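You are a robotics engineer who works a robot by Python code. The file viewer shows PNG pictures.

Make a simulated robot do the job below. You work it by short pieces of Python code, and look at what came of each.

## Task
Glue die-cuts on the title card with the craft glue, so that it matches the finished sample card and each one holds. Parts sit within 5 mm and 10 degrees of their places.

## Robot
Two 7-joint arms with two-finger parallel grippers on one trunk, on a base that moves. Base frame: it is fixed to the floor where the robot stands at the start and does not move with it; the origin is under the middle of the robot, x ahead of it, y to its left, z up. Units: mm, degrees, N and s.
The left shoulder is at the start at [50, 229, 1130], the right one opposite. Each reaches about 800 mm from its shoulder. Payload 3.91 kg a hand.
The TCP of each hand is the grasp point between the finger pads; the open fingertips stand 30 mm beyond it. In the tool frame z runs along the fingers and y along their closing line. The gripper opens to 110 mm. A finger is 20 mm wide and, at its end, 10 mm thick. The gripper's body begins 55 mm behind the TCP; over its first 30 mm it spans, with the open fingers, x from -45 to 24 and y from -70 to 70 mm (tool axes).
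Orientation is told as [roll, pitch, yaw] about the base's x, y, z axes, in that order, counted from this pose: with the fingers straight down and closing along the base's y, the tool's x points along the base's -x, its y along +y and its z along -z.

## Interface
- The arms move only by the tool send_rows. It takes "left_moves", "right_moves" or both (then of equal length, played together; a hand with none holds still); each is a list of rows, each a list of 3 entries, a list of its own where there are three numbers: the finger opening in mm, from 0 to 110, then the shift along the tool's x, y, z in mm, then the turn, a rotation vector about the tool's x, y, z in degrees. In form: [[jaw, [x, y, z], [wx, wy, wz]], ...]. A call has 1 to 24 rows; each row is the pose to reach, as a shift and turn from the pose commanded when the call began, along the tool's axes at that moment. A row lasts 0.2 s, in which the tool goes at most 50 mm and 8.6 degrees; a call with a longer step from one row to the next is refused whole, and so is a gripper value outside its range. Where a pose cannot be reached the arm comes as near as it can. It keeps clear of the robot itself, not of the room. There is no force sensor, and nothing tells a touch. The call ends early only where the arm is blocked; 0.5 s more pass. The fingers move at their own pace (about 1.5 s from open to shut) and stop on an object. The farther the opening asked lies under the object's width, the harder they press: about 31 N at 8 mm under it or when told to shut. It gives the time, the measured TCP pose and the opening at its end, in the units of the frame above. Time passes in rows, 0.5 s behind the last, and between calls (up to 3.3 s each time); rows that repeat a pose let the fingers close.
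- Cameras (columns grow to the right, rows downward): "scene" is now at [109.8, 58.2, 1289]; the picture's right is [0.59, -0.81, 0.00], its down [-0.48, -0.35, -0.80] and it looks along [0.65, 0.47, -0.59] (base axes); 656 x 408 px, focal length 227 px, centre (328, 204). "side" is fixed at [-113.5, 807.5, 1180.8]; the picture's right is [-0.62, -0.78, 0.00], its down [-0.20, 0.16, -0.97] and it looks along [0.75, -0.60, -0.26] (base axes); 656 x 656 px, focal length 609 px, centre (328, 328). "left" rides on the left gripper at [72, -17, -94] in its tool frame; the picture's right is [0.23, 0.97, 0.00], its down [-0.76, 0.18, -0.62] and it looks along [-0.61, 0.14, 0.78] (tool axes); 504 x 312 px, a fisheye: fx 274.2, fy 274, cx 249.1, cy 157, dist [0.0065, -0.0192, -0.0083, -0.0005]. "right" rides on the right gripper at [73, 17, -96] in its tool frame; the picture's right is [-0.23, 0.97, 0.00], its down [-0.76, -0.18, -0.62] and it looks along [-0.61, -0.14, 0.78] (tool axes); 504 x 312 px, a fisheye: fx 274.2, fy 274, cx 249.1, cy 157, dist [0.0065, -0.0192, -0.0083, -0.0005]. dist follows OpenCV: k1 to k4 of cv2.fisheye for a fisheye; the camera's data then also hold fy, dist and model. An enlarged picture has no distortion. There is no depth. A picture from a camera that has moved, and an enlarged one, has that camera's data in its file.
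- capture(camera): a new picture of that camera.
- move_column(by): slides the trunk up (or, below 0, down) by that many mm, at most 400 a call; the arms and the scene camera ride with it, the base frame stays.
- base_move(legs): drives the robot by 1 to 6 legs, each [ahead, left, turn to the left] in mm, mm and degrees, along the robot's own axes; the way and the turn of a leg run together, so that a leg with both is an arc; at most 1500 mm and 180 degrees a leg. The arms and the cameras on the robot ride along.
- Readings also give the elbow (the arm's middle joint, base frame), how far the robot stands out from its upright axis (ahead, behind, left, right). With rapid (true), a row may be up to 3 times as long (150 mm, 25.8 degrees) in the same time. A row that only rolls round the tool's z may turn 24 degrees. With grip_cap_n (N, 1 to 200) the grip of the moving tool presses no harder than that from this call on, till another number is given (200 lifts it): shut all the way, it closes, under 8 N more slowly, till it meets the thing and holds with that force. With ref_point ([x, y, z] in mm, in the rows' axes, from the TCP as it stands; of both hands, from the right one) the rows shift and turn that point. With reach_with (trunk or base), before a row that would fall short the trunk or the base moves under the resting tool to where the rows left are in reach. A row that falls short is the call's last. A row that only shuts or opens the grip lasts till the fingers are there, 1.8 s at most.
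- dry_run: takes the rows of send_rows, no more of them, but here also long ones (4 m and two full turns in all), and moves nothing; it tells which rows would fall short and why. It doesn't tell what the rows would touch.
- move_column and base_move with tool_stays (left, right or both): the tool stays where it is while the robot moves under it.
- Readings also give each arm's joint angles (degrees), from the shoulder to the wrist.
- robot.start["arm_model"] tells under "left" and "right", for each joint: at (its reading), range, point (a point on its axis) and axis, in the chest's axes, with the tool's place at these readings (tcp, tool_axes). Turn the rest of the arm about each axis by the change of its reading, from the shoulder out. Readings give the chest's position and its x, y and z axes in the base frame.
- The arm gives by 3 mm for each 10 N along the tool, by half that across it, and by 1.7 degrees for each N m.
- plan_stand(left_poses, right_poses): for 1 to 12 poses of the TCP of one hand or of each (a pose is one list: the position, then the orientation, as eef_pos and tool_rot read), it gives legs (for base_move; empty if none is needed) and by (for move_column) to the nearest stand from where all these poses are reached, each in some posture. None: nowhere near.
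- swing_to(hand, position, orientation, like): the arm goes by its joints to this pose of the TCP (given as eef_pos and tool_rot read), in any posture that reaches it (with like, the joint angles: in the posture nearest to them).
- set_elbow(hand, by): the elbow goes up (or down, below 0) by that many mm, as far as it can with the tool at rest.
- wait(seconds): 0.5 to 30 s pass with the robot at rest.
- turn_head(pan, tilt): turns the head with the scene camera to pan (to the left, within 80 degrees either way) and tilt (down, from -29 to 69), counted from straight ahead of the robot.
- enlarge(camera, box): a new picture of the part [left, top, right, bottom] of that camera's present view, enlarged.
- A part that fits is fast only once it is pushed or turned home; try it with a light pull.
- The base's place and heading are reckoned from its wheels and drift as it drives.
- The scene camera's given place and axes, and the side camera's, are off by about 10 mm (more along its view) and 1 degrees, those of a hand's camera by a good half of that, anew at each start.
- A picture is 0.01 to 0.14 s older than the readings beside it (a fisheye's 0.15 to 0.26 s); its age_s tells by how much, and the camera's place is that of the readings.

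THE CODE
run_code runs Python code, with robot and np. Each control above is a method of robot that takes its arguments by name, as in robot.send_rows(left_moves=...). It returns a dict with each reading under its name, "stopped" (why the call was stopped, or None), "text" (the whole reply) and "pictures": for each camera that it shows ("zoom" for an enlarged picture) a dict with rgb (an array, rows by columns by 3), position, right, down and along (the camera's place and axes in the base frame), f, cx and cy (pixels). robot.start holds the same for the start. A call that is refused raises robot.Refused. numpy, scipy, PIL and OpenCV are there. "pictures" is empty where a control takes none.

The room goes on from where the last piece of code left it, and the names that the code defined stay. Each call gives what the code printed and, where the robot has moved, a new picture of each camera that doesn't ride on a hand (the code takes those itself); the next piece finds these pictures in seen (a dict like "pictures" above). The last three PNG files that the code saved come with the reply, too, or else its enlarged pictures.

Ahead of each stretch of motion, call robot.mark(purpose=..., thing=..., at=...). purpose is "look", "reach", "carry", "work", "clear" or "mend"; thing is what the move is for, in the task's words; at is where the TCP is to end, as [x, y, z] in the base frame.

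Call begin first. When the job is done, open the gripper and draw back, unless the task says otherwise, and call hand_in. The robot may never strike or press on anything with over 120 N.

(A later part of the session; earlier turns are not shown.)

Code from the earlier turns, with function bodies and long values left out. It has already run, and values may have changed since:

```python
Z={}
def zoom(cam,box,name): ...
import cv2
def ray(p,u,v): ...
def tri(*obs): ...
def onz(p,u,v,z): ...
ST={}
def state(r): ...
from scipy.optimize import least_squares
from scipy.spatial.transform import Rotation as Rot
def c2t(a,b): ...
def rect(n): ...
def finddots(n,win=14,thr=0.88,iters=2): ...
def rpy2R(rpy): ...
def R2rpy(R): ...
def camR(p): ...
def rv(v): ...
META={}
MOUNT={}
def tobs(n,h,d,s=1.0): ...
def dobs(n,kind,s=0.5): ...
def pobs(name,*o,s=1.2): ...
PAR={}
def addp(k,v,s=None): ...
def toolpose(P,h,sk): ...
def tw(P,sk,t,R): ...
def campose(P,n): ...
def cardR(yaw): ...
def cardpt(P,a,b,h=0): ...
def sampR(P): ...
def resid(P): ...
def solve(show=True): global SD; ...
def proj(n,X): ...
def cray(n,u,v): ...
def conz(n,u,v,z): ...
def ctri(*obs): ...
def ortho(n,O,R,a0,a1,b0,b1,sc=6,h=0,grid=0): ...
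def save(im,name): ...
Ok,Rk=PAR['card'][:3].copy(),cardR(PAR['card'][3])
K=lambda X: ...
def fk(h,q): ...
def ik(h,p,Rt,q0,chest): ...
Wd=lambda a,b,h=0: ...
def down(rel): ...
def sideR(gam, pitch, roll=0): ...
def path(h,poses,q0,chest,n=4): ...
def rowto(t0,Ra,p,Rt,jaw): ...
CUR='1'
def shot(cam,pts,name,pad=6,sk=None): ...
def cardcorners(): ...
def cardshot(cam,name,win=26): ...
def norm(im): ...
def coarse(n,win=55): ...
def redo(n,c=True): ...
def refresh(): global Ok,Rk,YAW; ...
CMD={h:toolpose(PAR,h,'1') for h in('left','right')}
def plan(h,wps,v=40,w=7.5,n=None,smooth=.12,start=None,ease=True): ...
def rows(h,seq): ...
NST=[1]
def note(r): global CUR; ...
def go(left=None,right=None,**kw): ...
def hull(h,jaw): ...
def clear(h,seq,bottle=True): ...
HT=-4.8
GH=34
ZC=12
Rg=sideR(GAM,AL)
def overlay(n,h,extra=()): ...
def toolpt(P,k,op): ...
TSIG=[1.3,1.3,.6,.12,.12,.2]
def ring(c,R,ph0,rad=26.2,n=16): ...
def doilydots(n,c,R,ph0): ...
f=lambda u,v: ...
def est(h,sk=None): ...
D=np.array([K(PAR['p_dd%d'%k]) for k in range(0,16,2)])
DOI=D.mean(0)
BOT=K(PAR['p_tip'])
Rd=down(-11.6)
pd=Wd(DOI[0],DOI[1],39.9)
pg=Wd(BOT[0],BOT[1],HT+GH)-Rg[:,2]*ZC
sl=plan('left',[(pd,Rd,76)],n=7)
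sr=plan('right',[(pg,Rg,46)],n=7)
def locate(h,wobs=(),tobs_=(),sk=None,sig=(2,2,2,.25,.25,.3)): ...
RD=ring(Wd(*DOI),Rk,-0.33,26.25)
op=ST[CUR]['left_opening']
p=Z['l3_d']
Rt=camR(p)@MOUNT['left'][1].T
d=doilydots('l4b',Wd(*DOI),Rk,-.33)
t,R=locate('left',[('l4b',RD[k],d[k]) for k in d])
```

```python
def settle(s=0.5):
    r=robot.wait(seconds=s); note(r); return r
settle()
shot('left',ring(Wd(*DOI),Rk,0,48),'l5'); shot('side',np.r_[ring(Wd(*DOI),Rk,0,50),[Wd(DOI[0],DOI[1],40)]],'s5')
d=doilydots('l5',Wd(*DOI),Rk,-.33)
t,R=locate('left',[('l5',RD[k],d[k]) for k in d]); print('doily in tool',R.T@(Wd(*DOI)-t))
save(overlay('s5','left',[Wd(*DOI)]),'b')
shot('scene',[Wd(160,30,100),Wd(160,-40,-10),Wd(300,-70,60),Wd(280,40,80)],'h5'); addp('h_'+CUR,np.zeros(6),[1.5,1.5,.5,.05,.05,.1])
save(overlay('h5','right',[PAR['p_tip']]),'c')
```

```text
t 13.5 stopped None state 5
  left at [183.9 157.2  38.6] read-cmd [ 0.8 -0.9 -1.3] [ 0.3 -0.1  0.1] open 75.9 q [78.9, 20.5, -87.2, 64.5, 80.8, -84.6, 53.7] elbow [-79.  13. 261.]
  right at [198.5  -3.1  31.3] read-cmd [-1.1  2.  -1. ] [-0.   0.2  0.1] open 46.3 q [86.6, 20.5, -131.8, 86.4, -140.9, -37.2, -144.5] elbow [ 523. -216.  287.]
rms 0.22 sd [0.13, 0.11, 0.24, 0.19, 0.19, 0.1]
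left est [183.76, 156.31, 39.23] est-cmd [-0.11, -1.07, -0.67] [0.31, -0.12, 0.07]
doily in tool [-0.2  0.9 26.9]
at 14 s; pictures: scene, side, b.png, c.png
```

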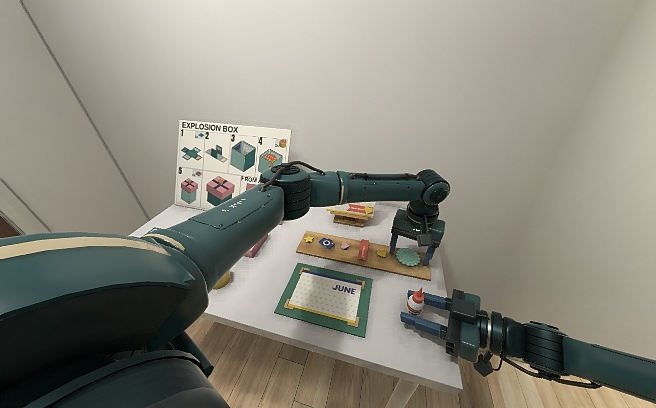

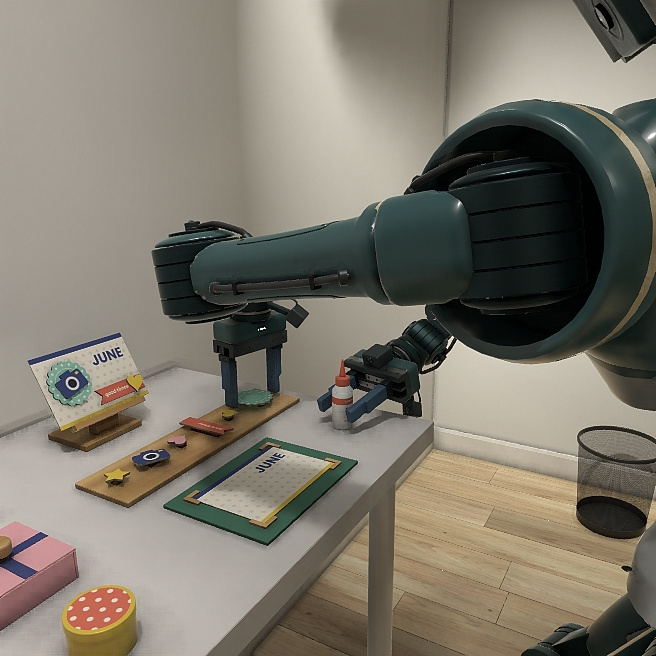

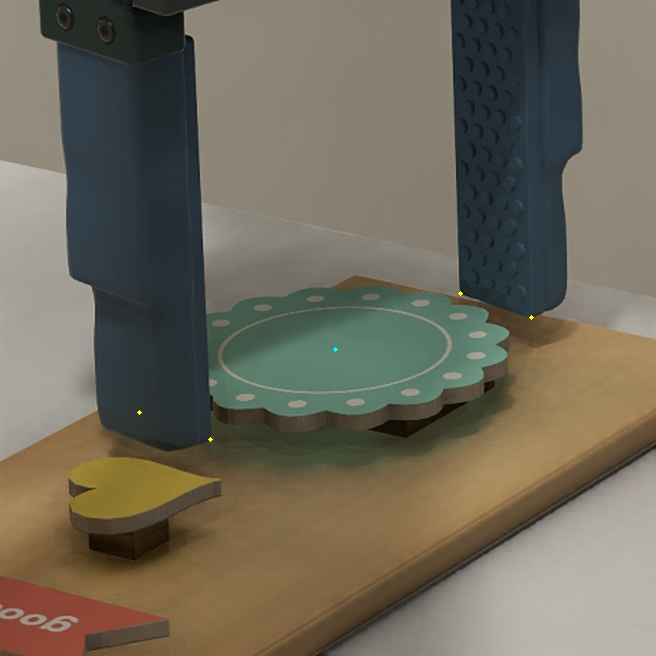

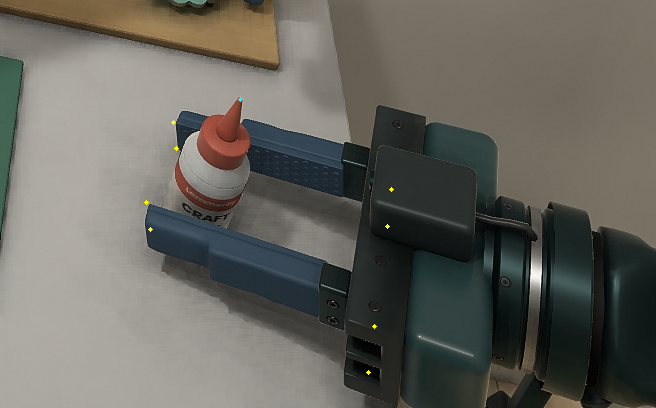

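```python
robot.mark(purpose='reach',thing='craft glue',at=[float(x) for x in pg])
r=go(right=[(pg,Rg,0)],grip_cap_n=4)
robot.mark(purpose='reach',thing='doily die-cut',at=[float(x) for x in pd])
p2=pd+Rk@np.array([-0.8,0.3,0.7])
r=go(left=[(p2,Rd,70),(p2,Rd,70),(p2,Rd,0)],grip_cap_n=10)
settle()
shot('left',ring(Wd(*DOI),Rk,0,48),'l6'); shot('side',np.r_[ring(Wd(*DOI),Rk,0,50),[Wd(DOI[0],DOI[1],40)]],'s6')
d=doilydots('l6',Wd(*DOI),Rk,-.33)
t,R=locate('left',[('l6',RD[k],d[k]) for k in d]); print('doily in tool',R.T@(Wd(*DOI)-t))
save(Z['l6']['rgb'],'a');save(overlay('s6','left',[Wd(*DOI)]),'b')
shot('side',[Wd(160,30,100),Wd(160,-40,-10),Wd(280,-50,60),Wd(260,40,80)],'s6r')
save(overlay('s6r','right',[PAR['p_tip']]),'c')
```

```text
t 15.5 stopped None state 6
  left at [183.  157.5  38.9] read-cmd [ 0.7  0.1 -1. ] [ 0.1  0.  -0.2] open 75.9 q [78.9, 20.5, -87.0, 64.3, 81.0, -84.7, 53.1] elbow [-79.  13. 261.]
  right at [198.7  -3.1  31.4] read-cmd [-1.   1.9 -0.9] [-0.   0.2  0. ] open 29.0 q [86.6, 20.5, -131.8, 86.4, -140.9, -37.2, -144.5] elbow [ 523. -216.  287.]
t 17.0 stopped None state 7
  left at [182.2 158.   39.3] read-cmd [ 0.9  0.1 -1.3] [ 0.1  0.  -0.2] open 62.0 q [78.9, 20.7, -86.9, 64.3, 81.0, -84.8, 53.1] elbow [-79.  13. 261.]
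  right at [198.6  -3.2  31.4] read-cmd [-1.1  1.9 -0.9] [-0.   0.2 -0.1] open 29.0 q [86.6, 20.5, -131.8, 86.4, -140.9, -37.2, -144.5] elbow [ 523. -216.  287.]
t 17.5 stopped None state 8
  left at [182.3 157.9  39.3] read-cmd [ 0.9  0.  -1.3] [ 0.1  0.  -0.2] open 61.9 q [78.9, 20.6, -86.9, 64.3, 81.0, -84.9, 53.1] elbow [-79.  13. 261.]
  right at [198.6  -3.2  31.4] read-cmd [-1.1  1.9 -0.9] [-0.   0.2  0. ] open 29.0 q [86.6, 20.5, -131.8, 86.4, -140.9, -37.2, -144.5] elbow [ 523. -216.  287.]
rms 0.25 sd [0.13, 0.11, 0.24, 0.19, 0.19, 0.1]
left est [182.85, 157.16, 40.96] est-cmd [0.37, -0.77, 0.36] [0.12, 0.05, -0.18]
doily in tool [ 0.4 -0.1 28.6]
at 18 s; pictures: scene, side, a.png, b.png, c.png
```

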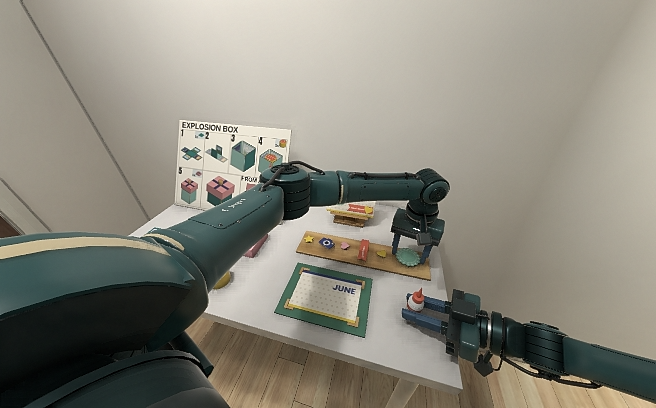

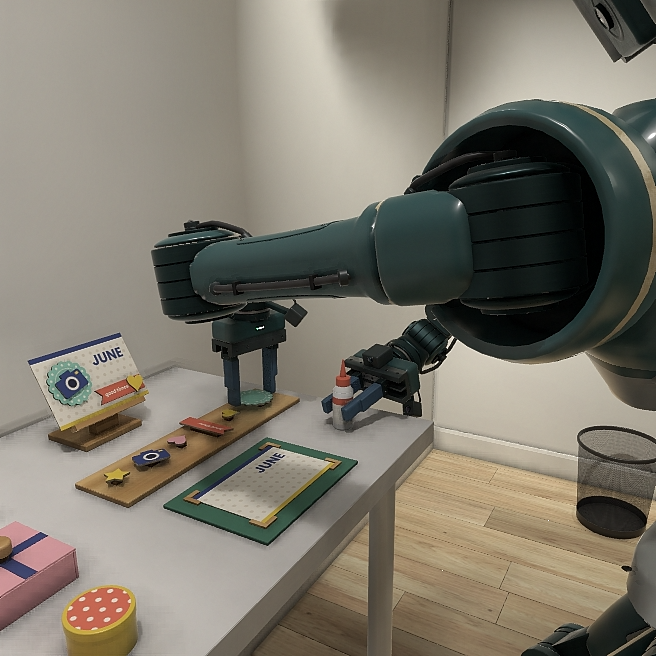

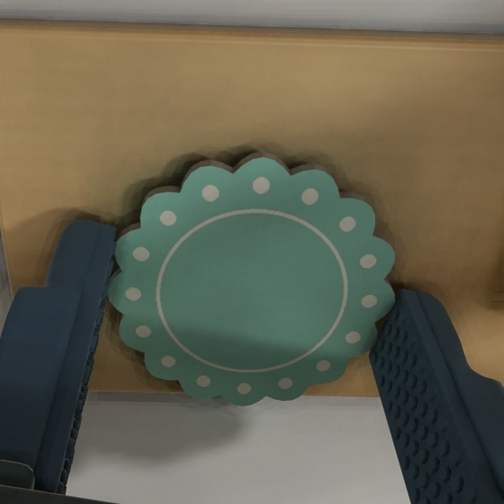

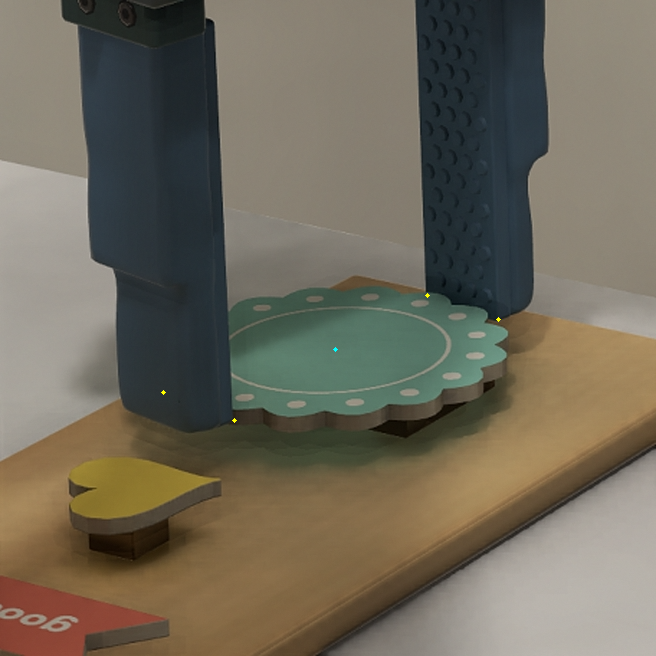

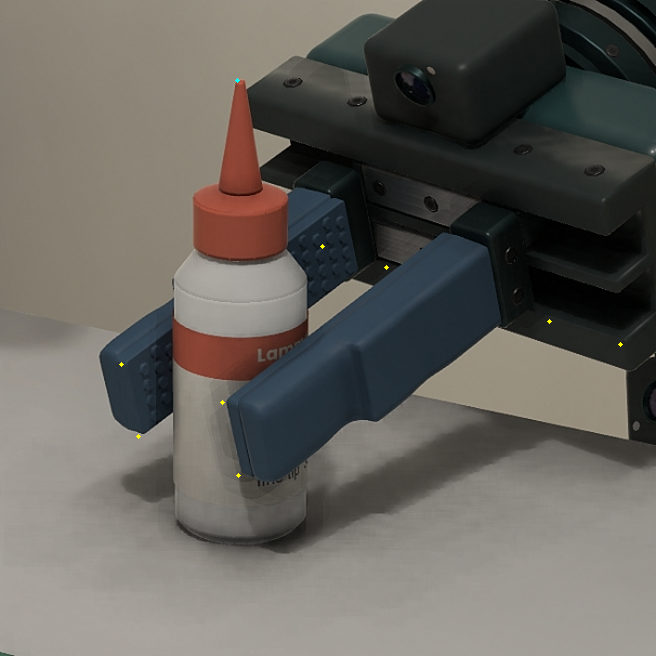

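```python
def camtool(h):
    d=PAR['c_'+h]; return MOUNT[h][0]+MOUNT[h][1]@d[:3],MOUNT[h][1]@rv(d[3:])
def pnp(n,L,uv,t0,Rinit):
    """pose of a thing in the tool frame from one hand picture"""
    o,Rc=camtool(META[n][0]); p=Z[n]; L=np.array(L); uv=np.array(uv)
    def f(x):
        X=(x[:3]+L@(rv(x[3:])@Rinit).T-o)@Rc
        return (np.stack([p['f']*X[:,0]/X[:,2]+p['cx']-.5,p['f']*X[:,1]/X[:,2]+p['cy']-.5],1)-uv).ravel()
    s=least_squares(f,np.r_[t0,0,0,0]); Rr=rv(s.x[3:])@Rinit
    print(n,'pos',s.x[:3].round(2).tolist(),'normal',np.degrees(Rr[:2,2]).round(2).tolist(),'rms %.2f'%np.sqrt((s.fun**2).mean()))
    return s.x[:3],Rr
LD=ring(np.zeros(3),np.eye(3),0,26.25)
for n in('l3_d','l4','l5','l6'):
    d=doilydots(n,Wd(*DOI),Rk,-.33); t,R=toolpose(PAR,'left',META[n][1])
    GD=pnp(n,[LD[k] for k in d],[d[k] for k in d],R.T@(Wd(*DOI)-t),R.T@Rk); print('   ',len(d),Z[n]['f'],Z[n]['position'],Z[n]['age_s'])
for n in('s_p1','s5','s6'):
    d=doilydots(n,Wd(*DOI),Rk,-.33); print(n,len(d),np.mean([d[k]-proj(n,RD[k]) for k in d],0).round(2).tolist(),np.std([d[k]-proj(n,RD[k]) for k in d],0).round(2).tolist())
c=lambda n,b:cv2.resize(np.clip(Z[n]['rgb'][b[1]:b[3],b[0]:b[2]].astype(float)*1.8,0,255).astype(np.uint8),None,fx=4,fy=4,interpolation=cv2.INTER_CUBIC)
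save(np.concatenate([c('s6',(100,350,340,460)),c('s6',(330,260,570,370))],0),'a')
```

```text
l3_d pos [0.75, 0.49, 98.2] normal [0.22, -0.04] rms 0.20
    16 1252.7 [ 588.8  301.2 1010. ] 0.224
l4 pos [-0.32, 0.5, 28.62] normal [-0.09, 0.28] rms 0.15
    16 701.7 [587.8 299.9 938.4] 0.217
l5 pos [-0.23, 0.91, 26.93] normal [-0.12, 0.24] rms 0.15
    16 701.7 [587.7 299.8 938.6] 0.226
l6 pos [0.33, -0.08, 28.66] normal [0.09, 0.16] rms 0.17
    16 706.0 [588.2 302.8 940.7] 0.211
s_p1 16 [0.03, 0.05] [0.21, 0.09]
s5 13 [0.11, 0.05] [0.28, 0.14]
s6 12 [-0.67, 0.25] [0.35, 0.14]
at 18 s; pictures: a.png
```

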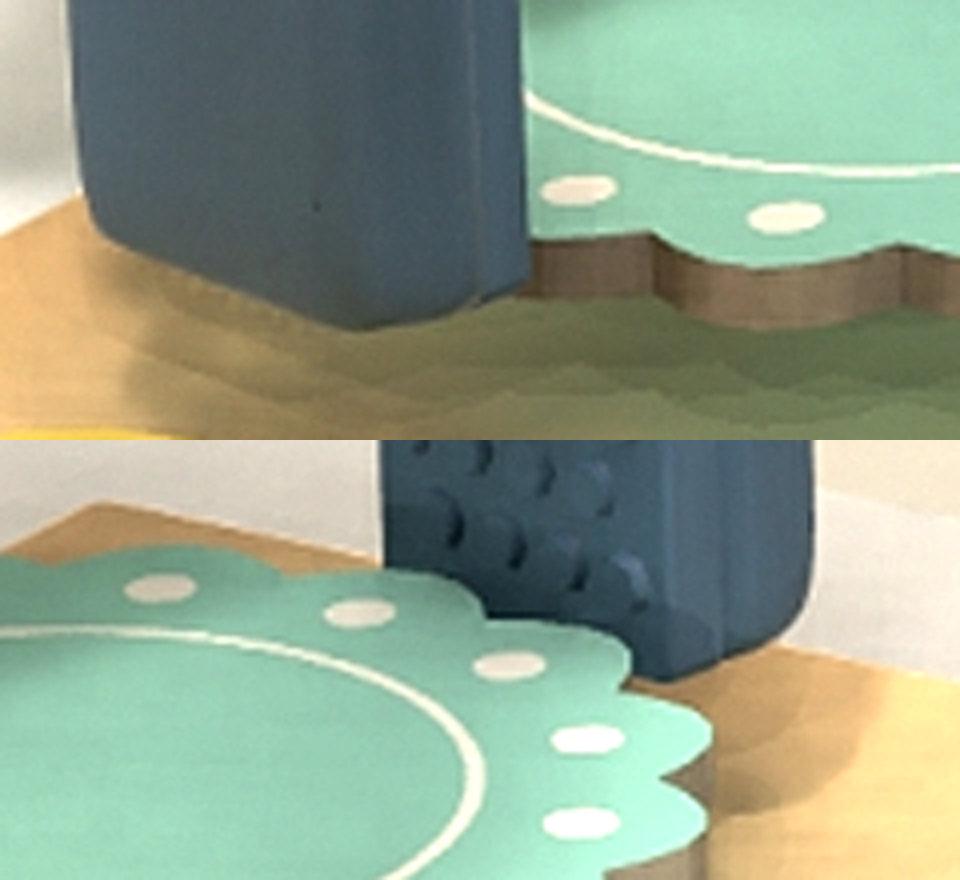

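```python
pl=CMD['left'][0]+[0,0,45]; pr=pg+[0,0,65]
robot.mark(purpose='carry',thing='doily die-cut and craft glue',at=[float(x) for x in pr])
r=go(left=plan('left',[(pl,Rd,0)],n=4),right=plan('right',[(pr,Rg,0)],n=4))
t,R=CMD['left']; cD=t+R@GD[0]; RDw=R@GD[1]
shot('left',ring(cD,Rk,0,45),'l7'); d=doilydots('l7',cD,RDw,0)
GD=pnp('l7',[LD[k] for k in d],[d[k] for k in d],*GD)
save(Z['l7']['rgb'],'a')
```

```text
t 18.8 stopped None state 9
  left at [182.1 158.2  85.6] read-cmd [1.1 0.3 0. ] [ 0.1  0.  -0.2] open 61.9 q [83.0, 21.7, -86.0, 66.6, 83.5, -88.8, 54.0] elbow [-84.  15. 283.]
  right at [199.4  -2.4  96.9] read-cmd [-0.1  1.5 -0.4] [-0.   0.2  0.1] open 29.0 q [95.8, 23.2, -131.2, 94.3, -140.3, -34.5, -139.5] elbow [ 532. -224.  334.]
l7 pos [0.36, -0.07, 28.61] normal [0.1, 0.19] rms 0.22
at 19 s; pictures: scene, side, a.png
```

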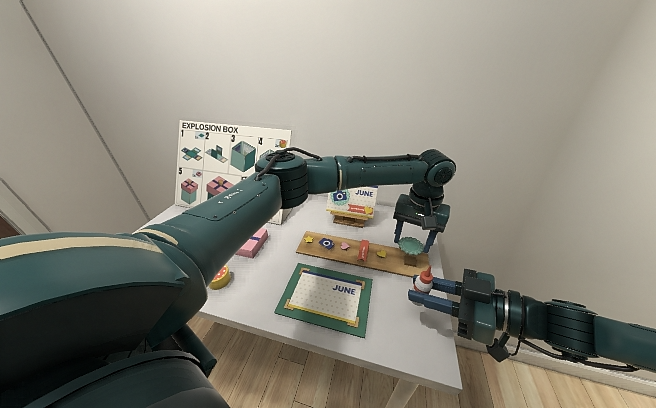

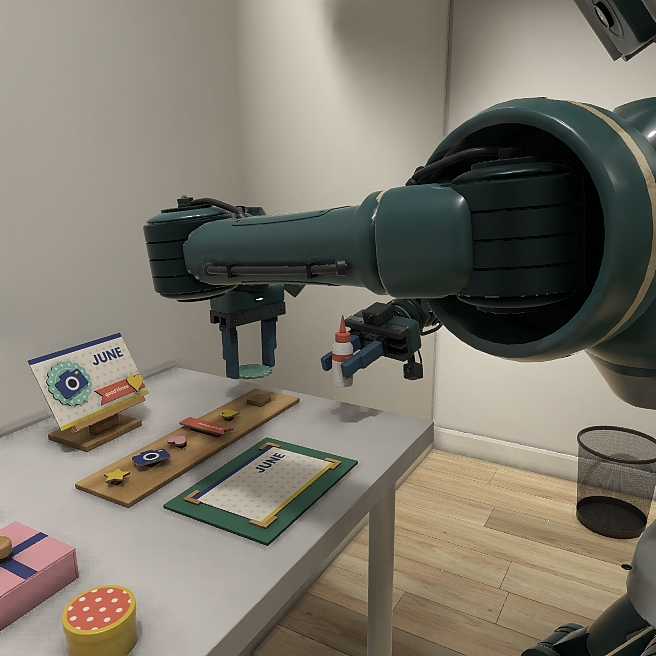

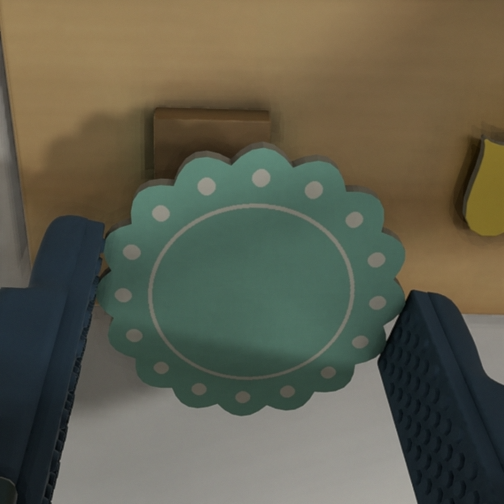

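```python
TIP=np.array([-66.4,0,-5.2])
def tipw(a,b,h,R): return Wd(a,b,h)-R@TIP
Rq=sideR(25,15,180)
def sep(sl,sr):
    m=1e9; n=max(len(sl),len(sr)); sl=sl+[sl[-1]]*(n-len(sl)); sr=sr+[sr[-1]]*(n-len(sr))
    for (p,R,j),(p2,R2,j2) in zip(sl,sr):
        c,ra=hull('left',max(j,62)); c2,rb=hull('right',30)
        c2=np.r_[c2,[TIP,TIP*.6+[0,0,5],[0,0,12],[25,0,19]]]; rb=np.r_[rb,[3,12,17,19]]
        A=p+c@R.T; B=p2+c2@R2.T
        m=min(m,(np.linalg.norm(A[:,None]-B[None],axis=2)-ra[:,None]-rb[None]).min())
    return round(float(m),1)
sr=plan('right',[(Wd(135,-15,118),sideR(18,15,60),0),(Wd(40,-10,115),sideR(22,15,125),0),(tipw(-37,4,20,Rq),Rq,0)],n=24,smooth=.1)
sl=plan('left',[(Wd(-50,150,85),Rd,0)],n=14)
def steps(h,seq):
    s=[(*CMD[h],0)]+seq; return max(np.linalg.norm(a[0]-b[0]) for a,b in zip(s,s[1:])).round(1),max(np.degrees(Rot.from_matrix(a[1].T@b[1]).magnitude()) for a,b in zip(s,s[1:])).round(2)
print(steps('right',sr),clear('right',sr)[0],sep(sl,sr))
print(robot.dry_run(left_moves=rows('left',sl+[sl[-1]]*10),right_moves=rows('right',sr))['text'])
```

```text
(np.float64(14.9), np.float64(7.95)) 47.6 50.1
right hand would fall short: row 24 (row 24: joint 5, 7 at its end (1 is at the shoulder); short by 2.0 mm and 119.0 degrees; another posture of the arm reaches the last pose; with reach_with the robot looks for a place from which the rows are in reach)
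at 19 s; pictures: scene, side
```

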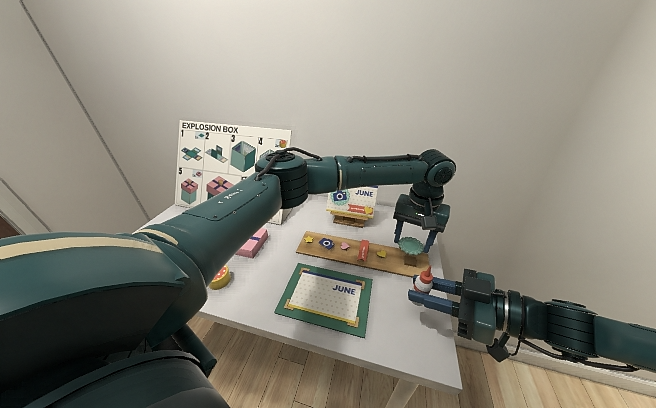

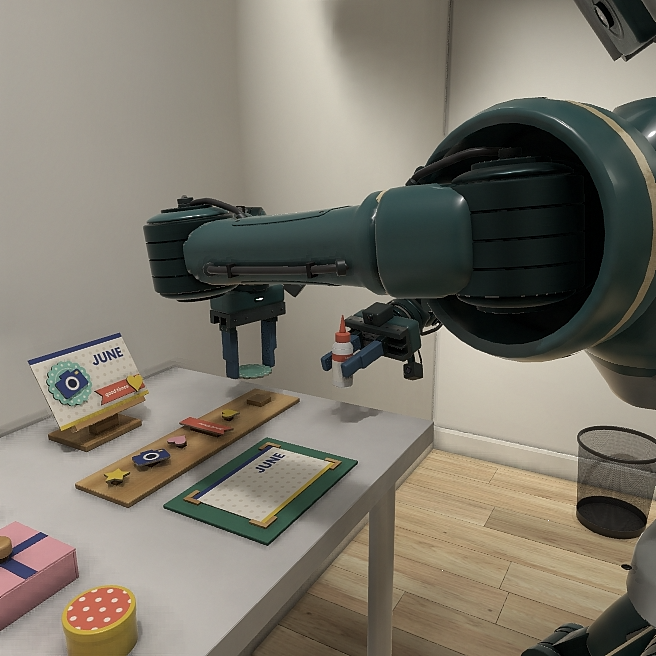

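```python
Rq=sideR(25,15,175)
sr=plan('right',[(Wd(135,-15,118),sideR(18,15,60),0),(Wd(40,-10,115),sideR(22,15,125),0),(tipw(-37,4,20,Rq),Rq,0)],n=24,smooth=.1)
print(steps('right',sr),clear('right',sr)[0],sep(sl,sr))
tx=robot.dry_run(left_moves=rows('left',sl+[sl[-1]]*10),right_moves=rows('right',sr))['text']; print(tx)
if 'short' not in tx:
    robot.mark(purpose='carry',thing='craft glue',at=[float(x) for x in sr[-1][0]])
    r=go(left=sl,right=sr); settle()
    pts=[Wd(-100,-30,0),Wd(-100,40,120),Wd(30,-60,100),Wd(30,40,0),Wd(-37,-45,0)]
    shot('side',pts,'s8'); shot('scene',pts,'h8'); addp('h_'+CUR,np.zeros(6),[1.5,1.5,.5,.05,.05,.1])
    addp('t_right_'+CUR,np.zeros(6),TSIG); t,R=toolpose(PAR,'right',CUR)
    save(overlay('s8','right',[t+R@TIP]),'a'); save(overlay('h8','right',[t+R@TIP]),'b')
```

```text
(np.float64(16.2), np.float64(7.73)) 47.5 50.6
every row is in reach
t 24.0 stopped None state 10
  left at [-49.  151.8  83.7] read-cmd [ 2.  -0.3 -1.3] [ 0.1  0.  -0.2] open 61.9 q [80.3, 60.0, -85.2, 93.1, 84.9, -86.7, 42.3] elbow [-277.  -42.  294.]
  right at [-60.4   8.   82.2] read-cmd [-0.4  0.8 -0.3] [0.1 0.2 0.1] open 29.0 q [77.8, -9.8, -113.7, 82.4, -46.0, -12.4, -55.3] elbow [ 368. -159.  252.]
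t 24.5 stopped None state 11
  left at [-49.  151.8  83.7] read-cmd [ 2.  -0.3 -1.3] [ 0.1  0.  -0.2] open 61.9 q [80.3, 60.0, -85.2, 93.1, 84.9, -86.7, 42.3] elbow [-277.  -42.  294.]
  right at [-60.1   7.9  82.1] read-cmd [-0.4  0.5 -0.4] [0.1 0.  0.3] open 29.0 q [77.9, -9.7, -113.7, 82.5, -46.1, -12.5, -55.4] elbow [ 368. -159.  252.]
at 25 s; pictures: scene, side, a.png, b.png
```

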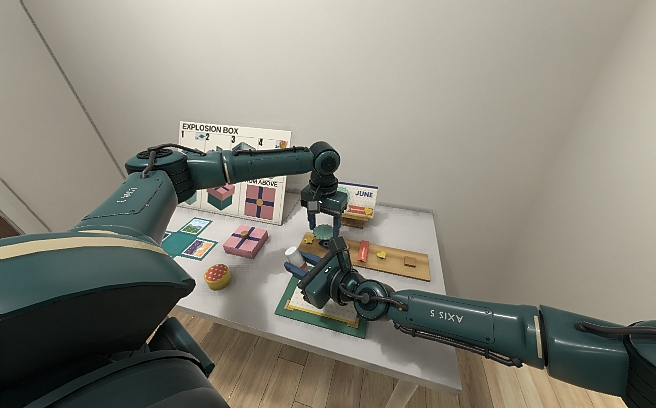

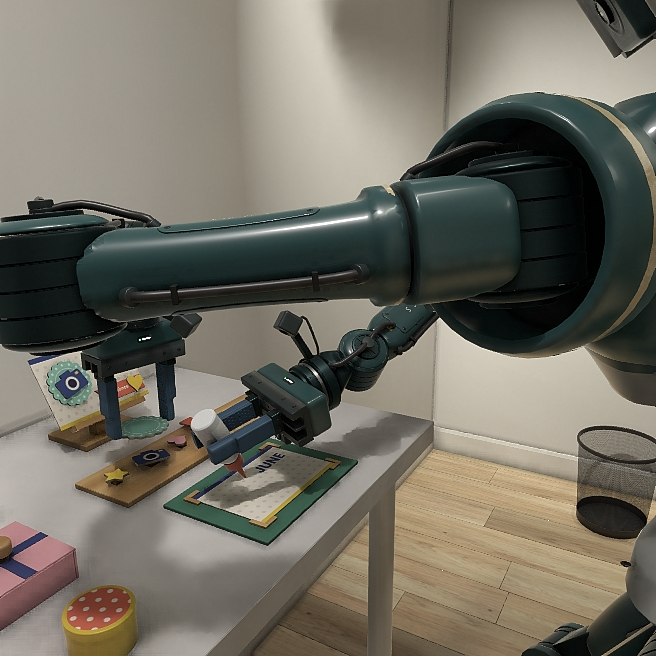

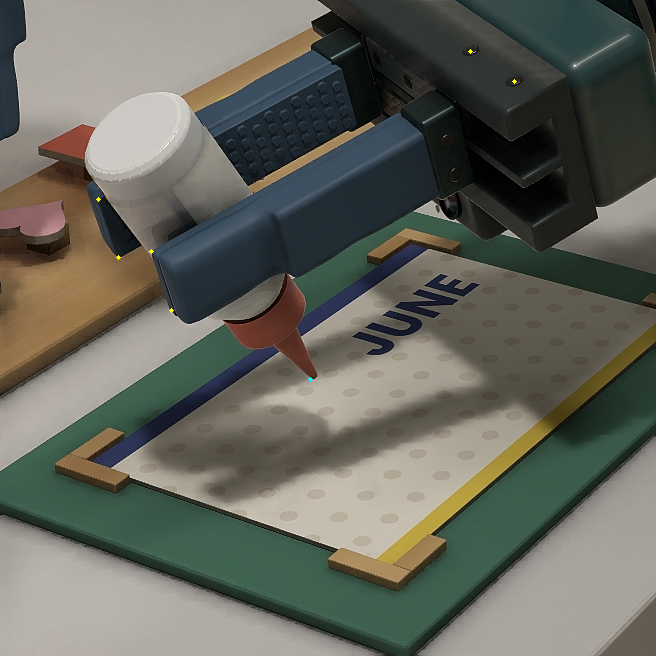

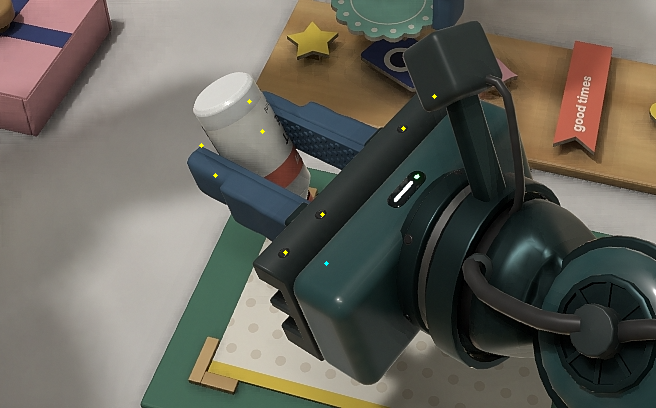

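```python
pq=tipw(-37.5,4.5,4,Rq)
robot.mark(purpose='work',thing='craft glue',at=[float(x) for x in pq])
r=go(right=plan('right',[(pq,Rq,0)],n=3))
def spot(a,b,h=0,rad=25,name='s_sp'):
    return shot('side',[Wd(a+x*rad,b+y*rad,h+z) for x in(-1,1) for y in(-1,1) for z in(0,12)],name,pad=0)
ims=[spot(-37,4)]
def squeeze(F,n=1):
    hold=[(*CMD['right'],0)]
    try:
        go(right=hold*n,grip_cap_n=F); ims.append(spot(*K(CMD['right'][0]+CMD['right'][1]@TIP)[:2]))
    finally:
        go(right=hold,grip_cap_n=4)
squeeze(12); ims.append(spot(-37,4))
for im,f in zip(ims,'abc'): save(im,f)
```

```text
t 25.5 stopped None state 12
  left at [-49.  151.8  83.7] read-cmd [ 2.  -0.3 -1.3] [ 0.1  0.  -0.2] open 61.9 q [80.3, 60.0, -85.2, 93.1, 84.9, -86.7, 42.3] elbow [-277.  -42.  294.]
  right at [-62.1  10.5  66.7] read-cmd [1.  2.7 0.2] [-0.  -0.   0.3] open 29.0 q [73.8, -9.5, -112.4, 79.9, -49.7, -10.7, -55.9] elbow [ 367. -163.  231.]
t 26.3 stopped None state 13
  left at [-49.  151.8  83.7] read-cmd [ 2.  -0.3 -1.3] [ 0.1  0.  -0.2] open 61.9 q [80.3, 60.0, -85.2, 93.1, 84.9, -86.7, 42.3] elbow [-277.  -42.  294.]
  right at [-60.9   9.1  66.5] read-cmd [ 0.1  1.  -0. ] [-0.  -0.   0.3] open 28.6 q [74.1, -9.6, -112.6, 80.1, -49.4, -11.0, -55.8] elbow [ 367. -160.  233.]
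t 26.8 stopped None state 14
  left at [-49.  151.8  83.7] read-cmd [ 2.  -0.3 -1.3] [ 0.1  0.  -0.2] open 61.9 q [80.3, 60.0, -85.2, 93.1, 84.9, -86.7, 42.3] elbow [-277.  -42.  294.]
  right at [-60.9   9.1  66.5] read-cmd [ 0.1  1.1 -0. ] [-0.  -0.   0.3] open 29.4 q [74.1, -9.6, -112.6, 80.1, -49.4, -10.9, -55.8] elbow [ 367. -160.  233.]
at 27 s; pictures: scene, side, a.png, b.png, c.png
```

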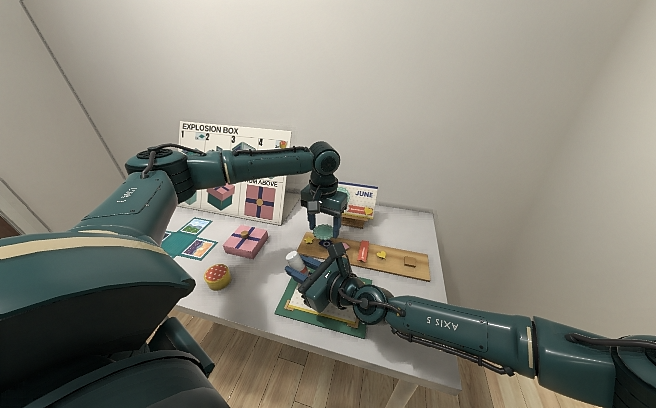

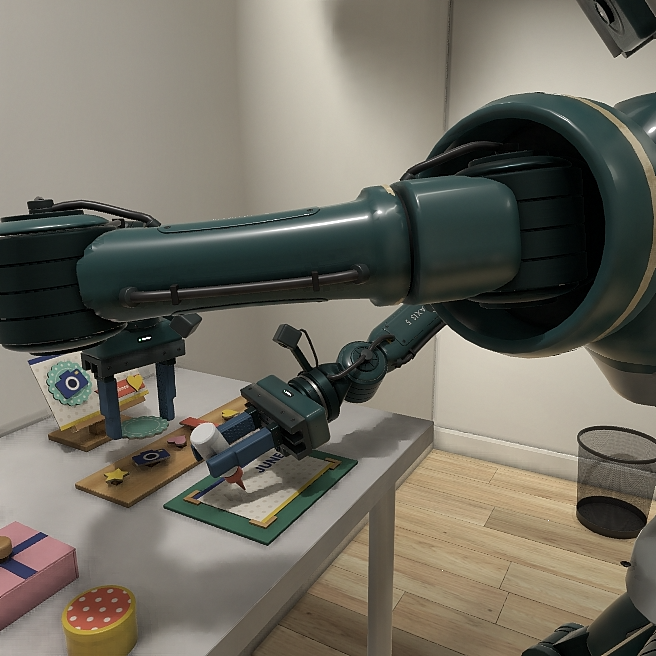

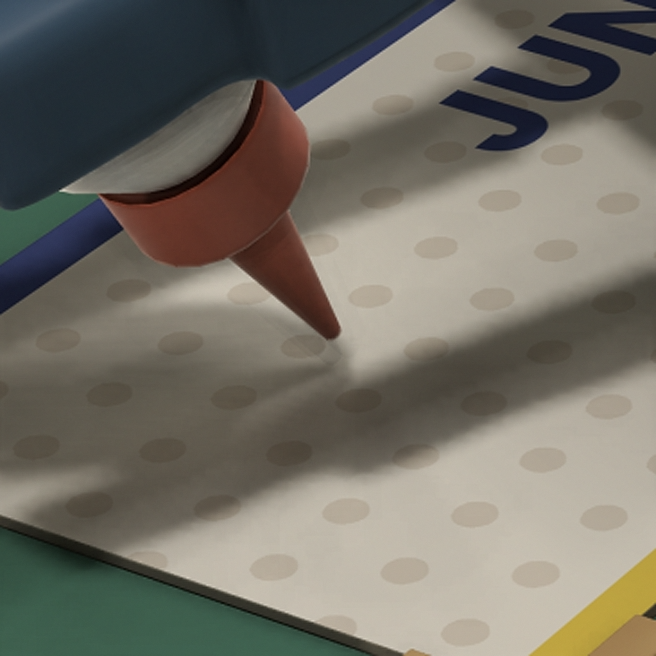

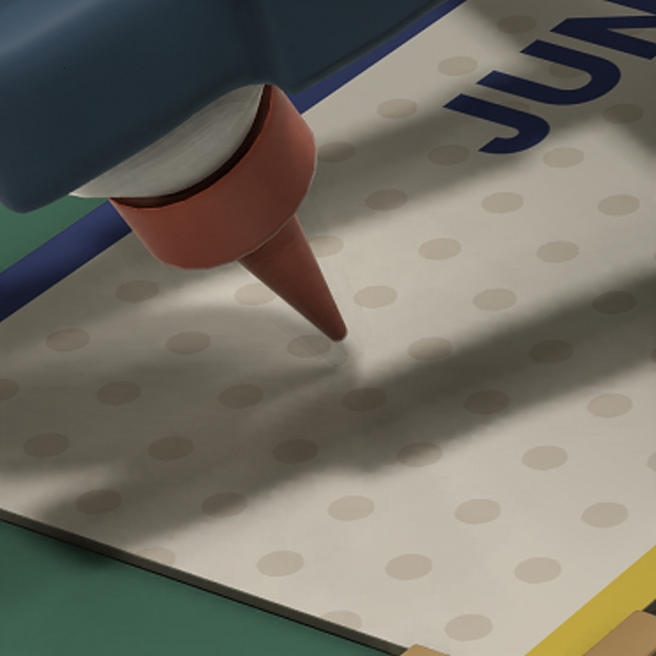

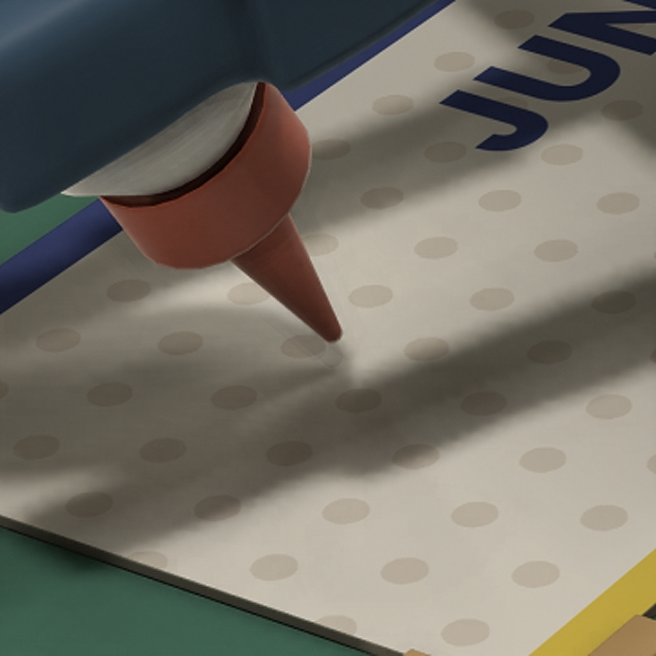

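```python
def note(r,brief=True):
    global CUR
    NST[0]+=1; CUR=str(NST[0]); ST[CUR]=state(r); s='t %.1f %s [%s]'%(r['t'],r['stopped'] or '',CUR)
    for h in('left','right'):
        e=Rk.T@(np.array(r[h+'_eef_pos'])-CMD[h][0]); s+=' | %s %s d%s op %.1f'%(h[0],K(r[h+'_eef_pos']),e,r[h+'_opening'])
    print(s)
ims=[]; squeeze(20,2); ims.append(spot(-37,4))
for im,f in zip(ims,'abc'): save(im,f)
```

```text
t 27.3  [15] | l [-49.  151.8  83.7] d[ 1.   1.8 -1.3] op 61.9 | r [-60.9   9.1  66.4] d[-0.9  0.5 -0.1] op 28.5
t 27.8  [16] | l [-49.  151.8  83.7] d[ 1.   1.8 -1.3] op 61.9 | r [-60.9   9.1  66.3] d[-0.9  0.5 -0.2] op 28.8
at 28 s; pictures: scene, side, a.png, b.png
```

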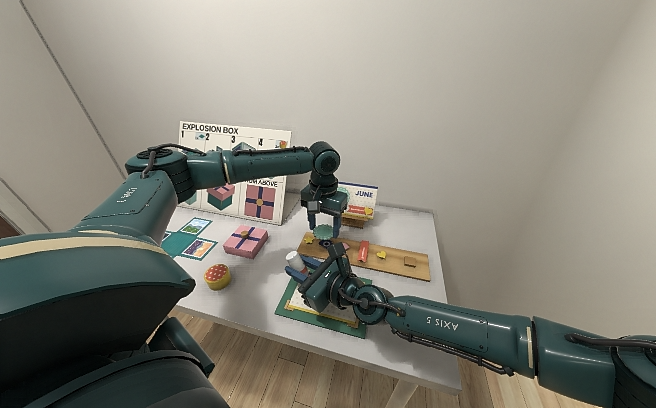

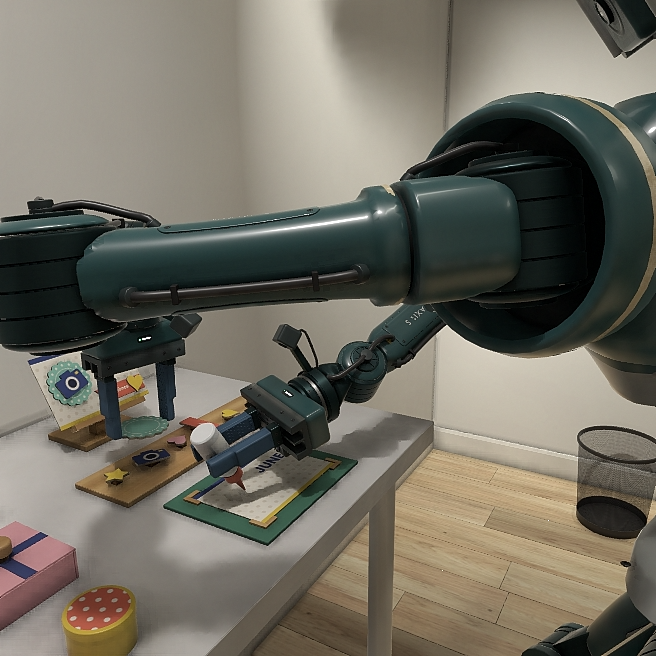

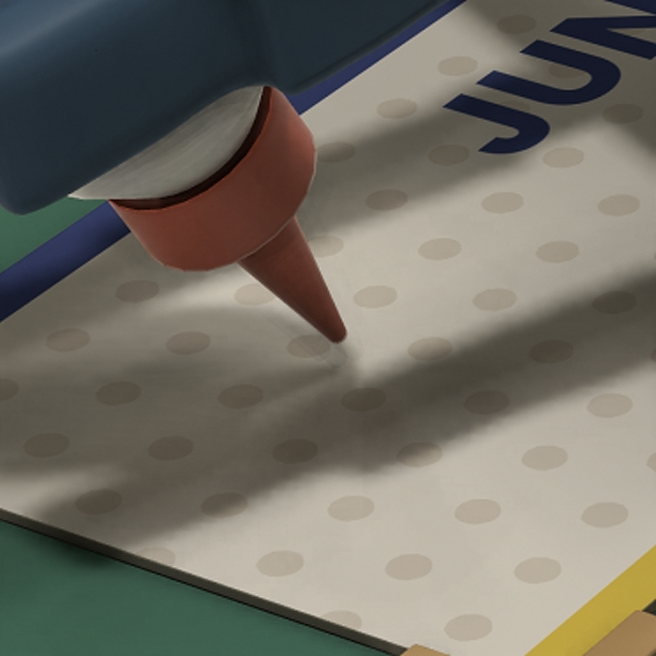

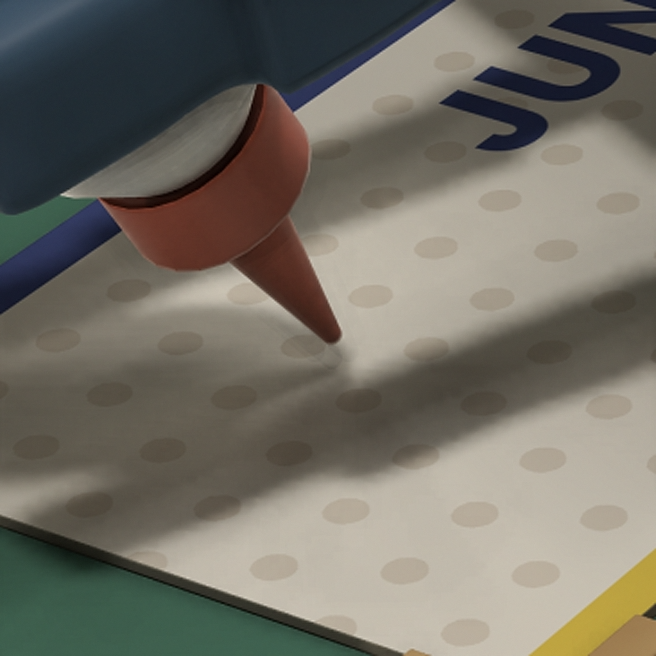

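```python
def crop(im): return im[300:410,270:410].astype(np.float32)
def watch(F,tmax,a,b,h=0,thr=25):
    hold=[(*CMD['right'],0)]; base=spot(a,b,h); out=[base]
    try:
        go(right=hold,grip_cap_n=F); t=0.5
        while True:
            im=spot(a,b,h); out.append(im)
            d=cv2.GaussianBlur(crop(im).mean(2)-crop(base).mean(2),(0,0),1.5); nz=(crop(base)[...,0]-crop(base)[...,1]>25).astype(np.uint8)
            k=int(((np.abs(d)>14)&(cv2.dilate(nz,np.ones((9,9),np.uint8))==0)).sum()); print('changed px',k)
            if k>thr or t>=tmax: break
            settle(); t+=0.5
    finally:
        go(right=hold,grip_cap_n=4)
    out.append(spot(a,b,h)); return out
def strip(out,name):
    cs=[cv2.resize(im[270:420,260:410],None,fx=2.2,fy=2.2,interpolation=cv2.INTER_CUBIC) for im in out]
    while len(cs)%3: cs.append(cs[0]*0)
    save(np.concatenate([np.concatenate(cs[i:i+3],1) for i in range(0,len(cs),3)],0),name)
out=watch(20,2,-37,4); strip(out,'a')
```

```text
t 28.3  [17] | l [-49.  151.8  83.7] d[ 1.   1.8 -1.3] op 61.9 | r [-60.9   9.2  66.2] d[-0.9  0.6 -0.3] op 28.5
changed px 12
t 28.8  [18] | l [-49.  151.8  83.7] d[ 1.   1.8 -1.3] op 61.9 | r [-61.    9.1  66.2] d[-1.   0.5 -0.3] op 28.5
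changed px 148
t 29.4  [19] | l [-49.  151.8  83.7] d[ 1.   1.8 -1.3] op 61.9 | r [-60.8   9.5  66.4] d[-0.8  0.9 -0.1] op 28.6
at 29 s; pictures: scene, side, a.png
```

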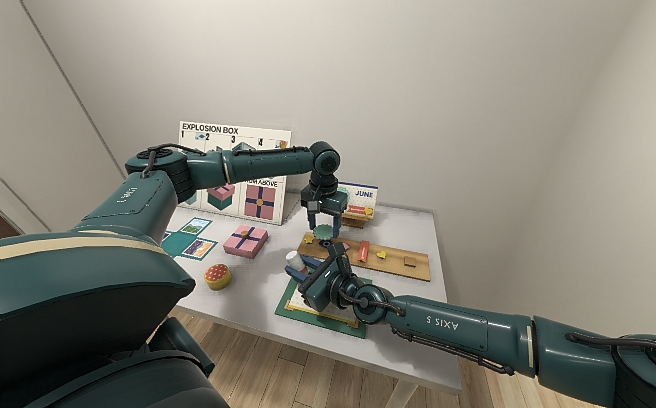

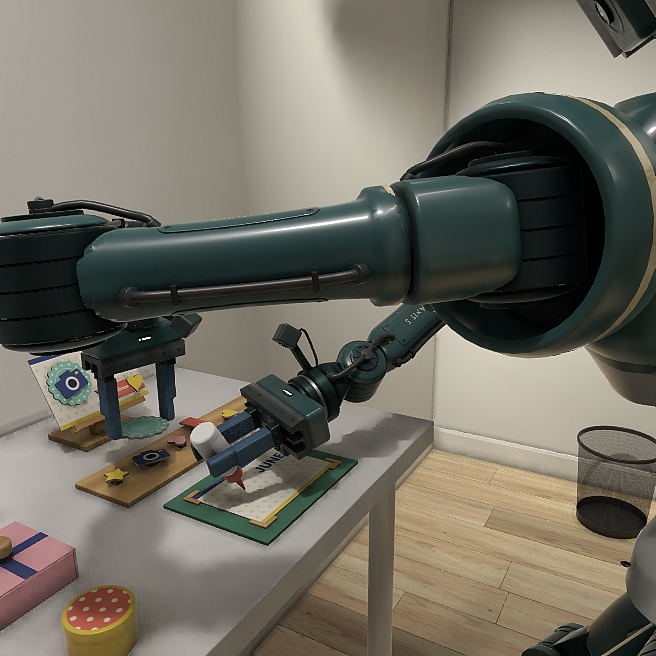

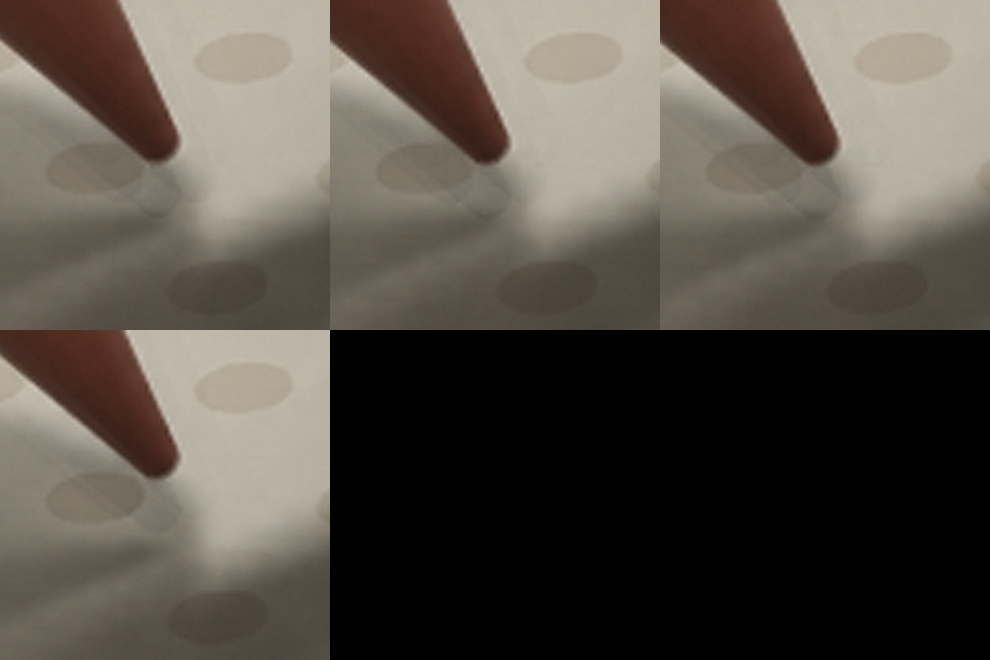

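```python
def watch(F,tmax,a,b,h=0,thr=25):
    hold=[(*CMD['right'],0)]; base=spot(a,b,h); out=[base]
    sl_=np.s_[325:385,310:365]
    try:
        go(right=hold,grip_cap_n=F); t=0.5
        while True:
            im=spot(a,b,h); out.append(im)
            B=base[sl_].astype(np.float32); I=im[sl_].astype(np.float32)
            d=cv2.GaussianBlur(I[...,2]-B[...,2],(0,0),1.2); nz=((B[...,0]-B[...,1]>25)|(I[...,0]-I[...,1]>25)).astype(np.uint8)
            k=int(((np.abs(d)>22)&(cv2.dilate(nz,np.ones((7,7),np.uint8))==0)).sum()); print('changed px',k)
            if k>thr or t>=tmax: break
            settle(); t+=0.5
    finally:
        go(right=hold,grip_cap_n=4)
    out.append(spot(a,b,h)); return out
out=watch(40,2.5,-37,4); strip(out,'a')
print(ST[CUR]['chest position'],ST[CUR]['right_joint angles'])
```

```text
t 29.9  [20] | l [-49.  151.8  83.7] d[ 1.   1.8 -1.3] op 61.9 | r [-60.8   9.5  66.3] d[-0.8  0.9 -0.2] op 28.2
changed px 0
t 30.4  [21] | l [-49.  151.8  83.7] d[ 1.   1.8 -1.3] op 61.9 | r [-60.8   9.4  66.3] d[-0.8  0.8 -0.2] op 28.2
changed px 6
t 30.9  [22] | l [-49.  151.8  83.7] d[ 1.   1.8 -1.3] op 61.9 | r [-60.8   9.5  66.3] d[-0.8  0.9 -0.2] op 28.2
changed px 0
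t 31.4  [23] | l [-49.  151.8  83.7] d[ 1.   1.8 -1.3] op 61.9 | r [-60.8   9.5  66.3] d[-0.8  0.9 -0.2] op 28.2
changed px 0
t 31.9  [24] | l [-49.  151.8  83.7] d[ 1.   1.8 -1.3] op 61.9 | r [-60.8   9.5  66.3] d[-0.8  0.9 -0.2] op 28.2
changed px 0
t 32.4  [25] | l [-49.  151.8  83.7] d[ 1.   1.8 -1.3] op 61.9 | r [-60.8   9.6  66.2] d[-0.8  1.  -0.3] op 28.4
[85.4, 202.3, 1128.5] [74.3, -9.6, -112.7, 80.1, -49.2, -11.0, -55.8]
at 32 s; pictures: scene, side, a.png
```

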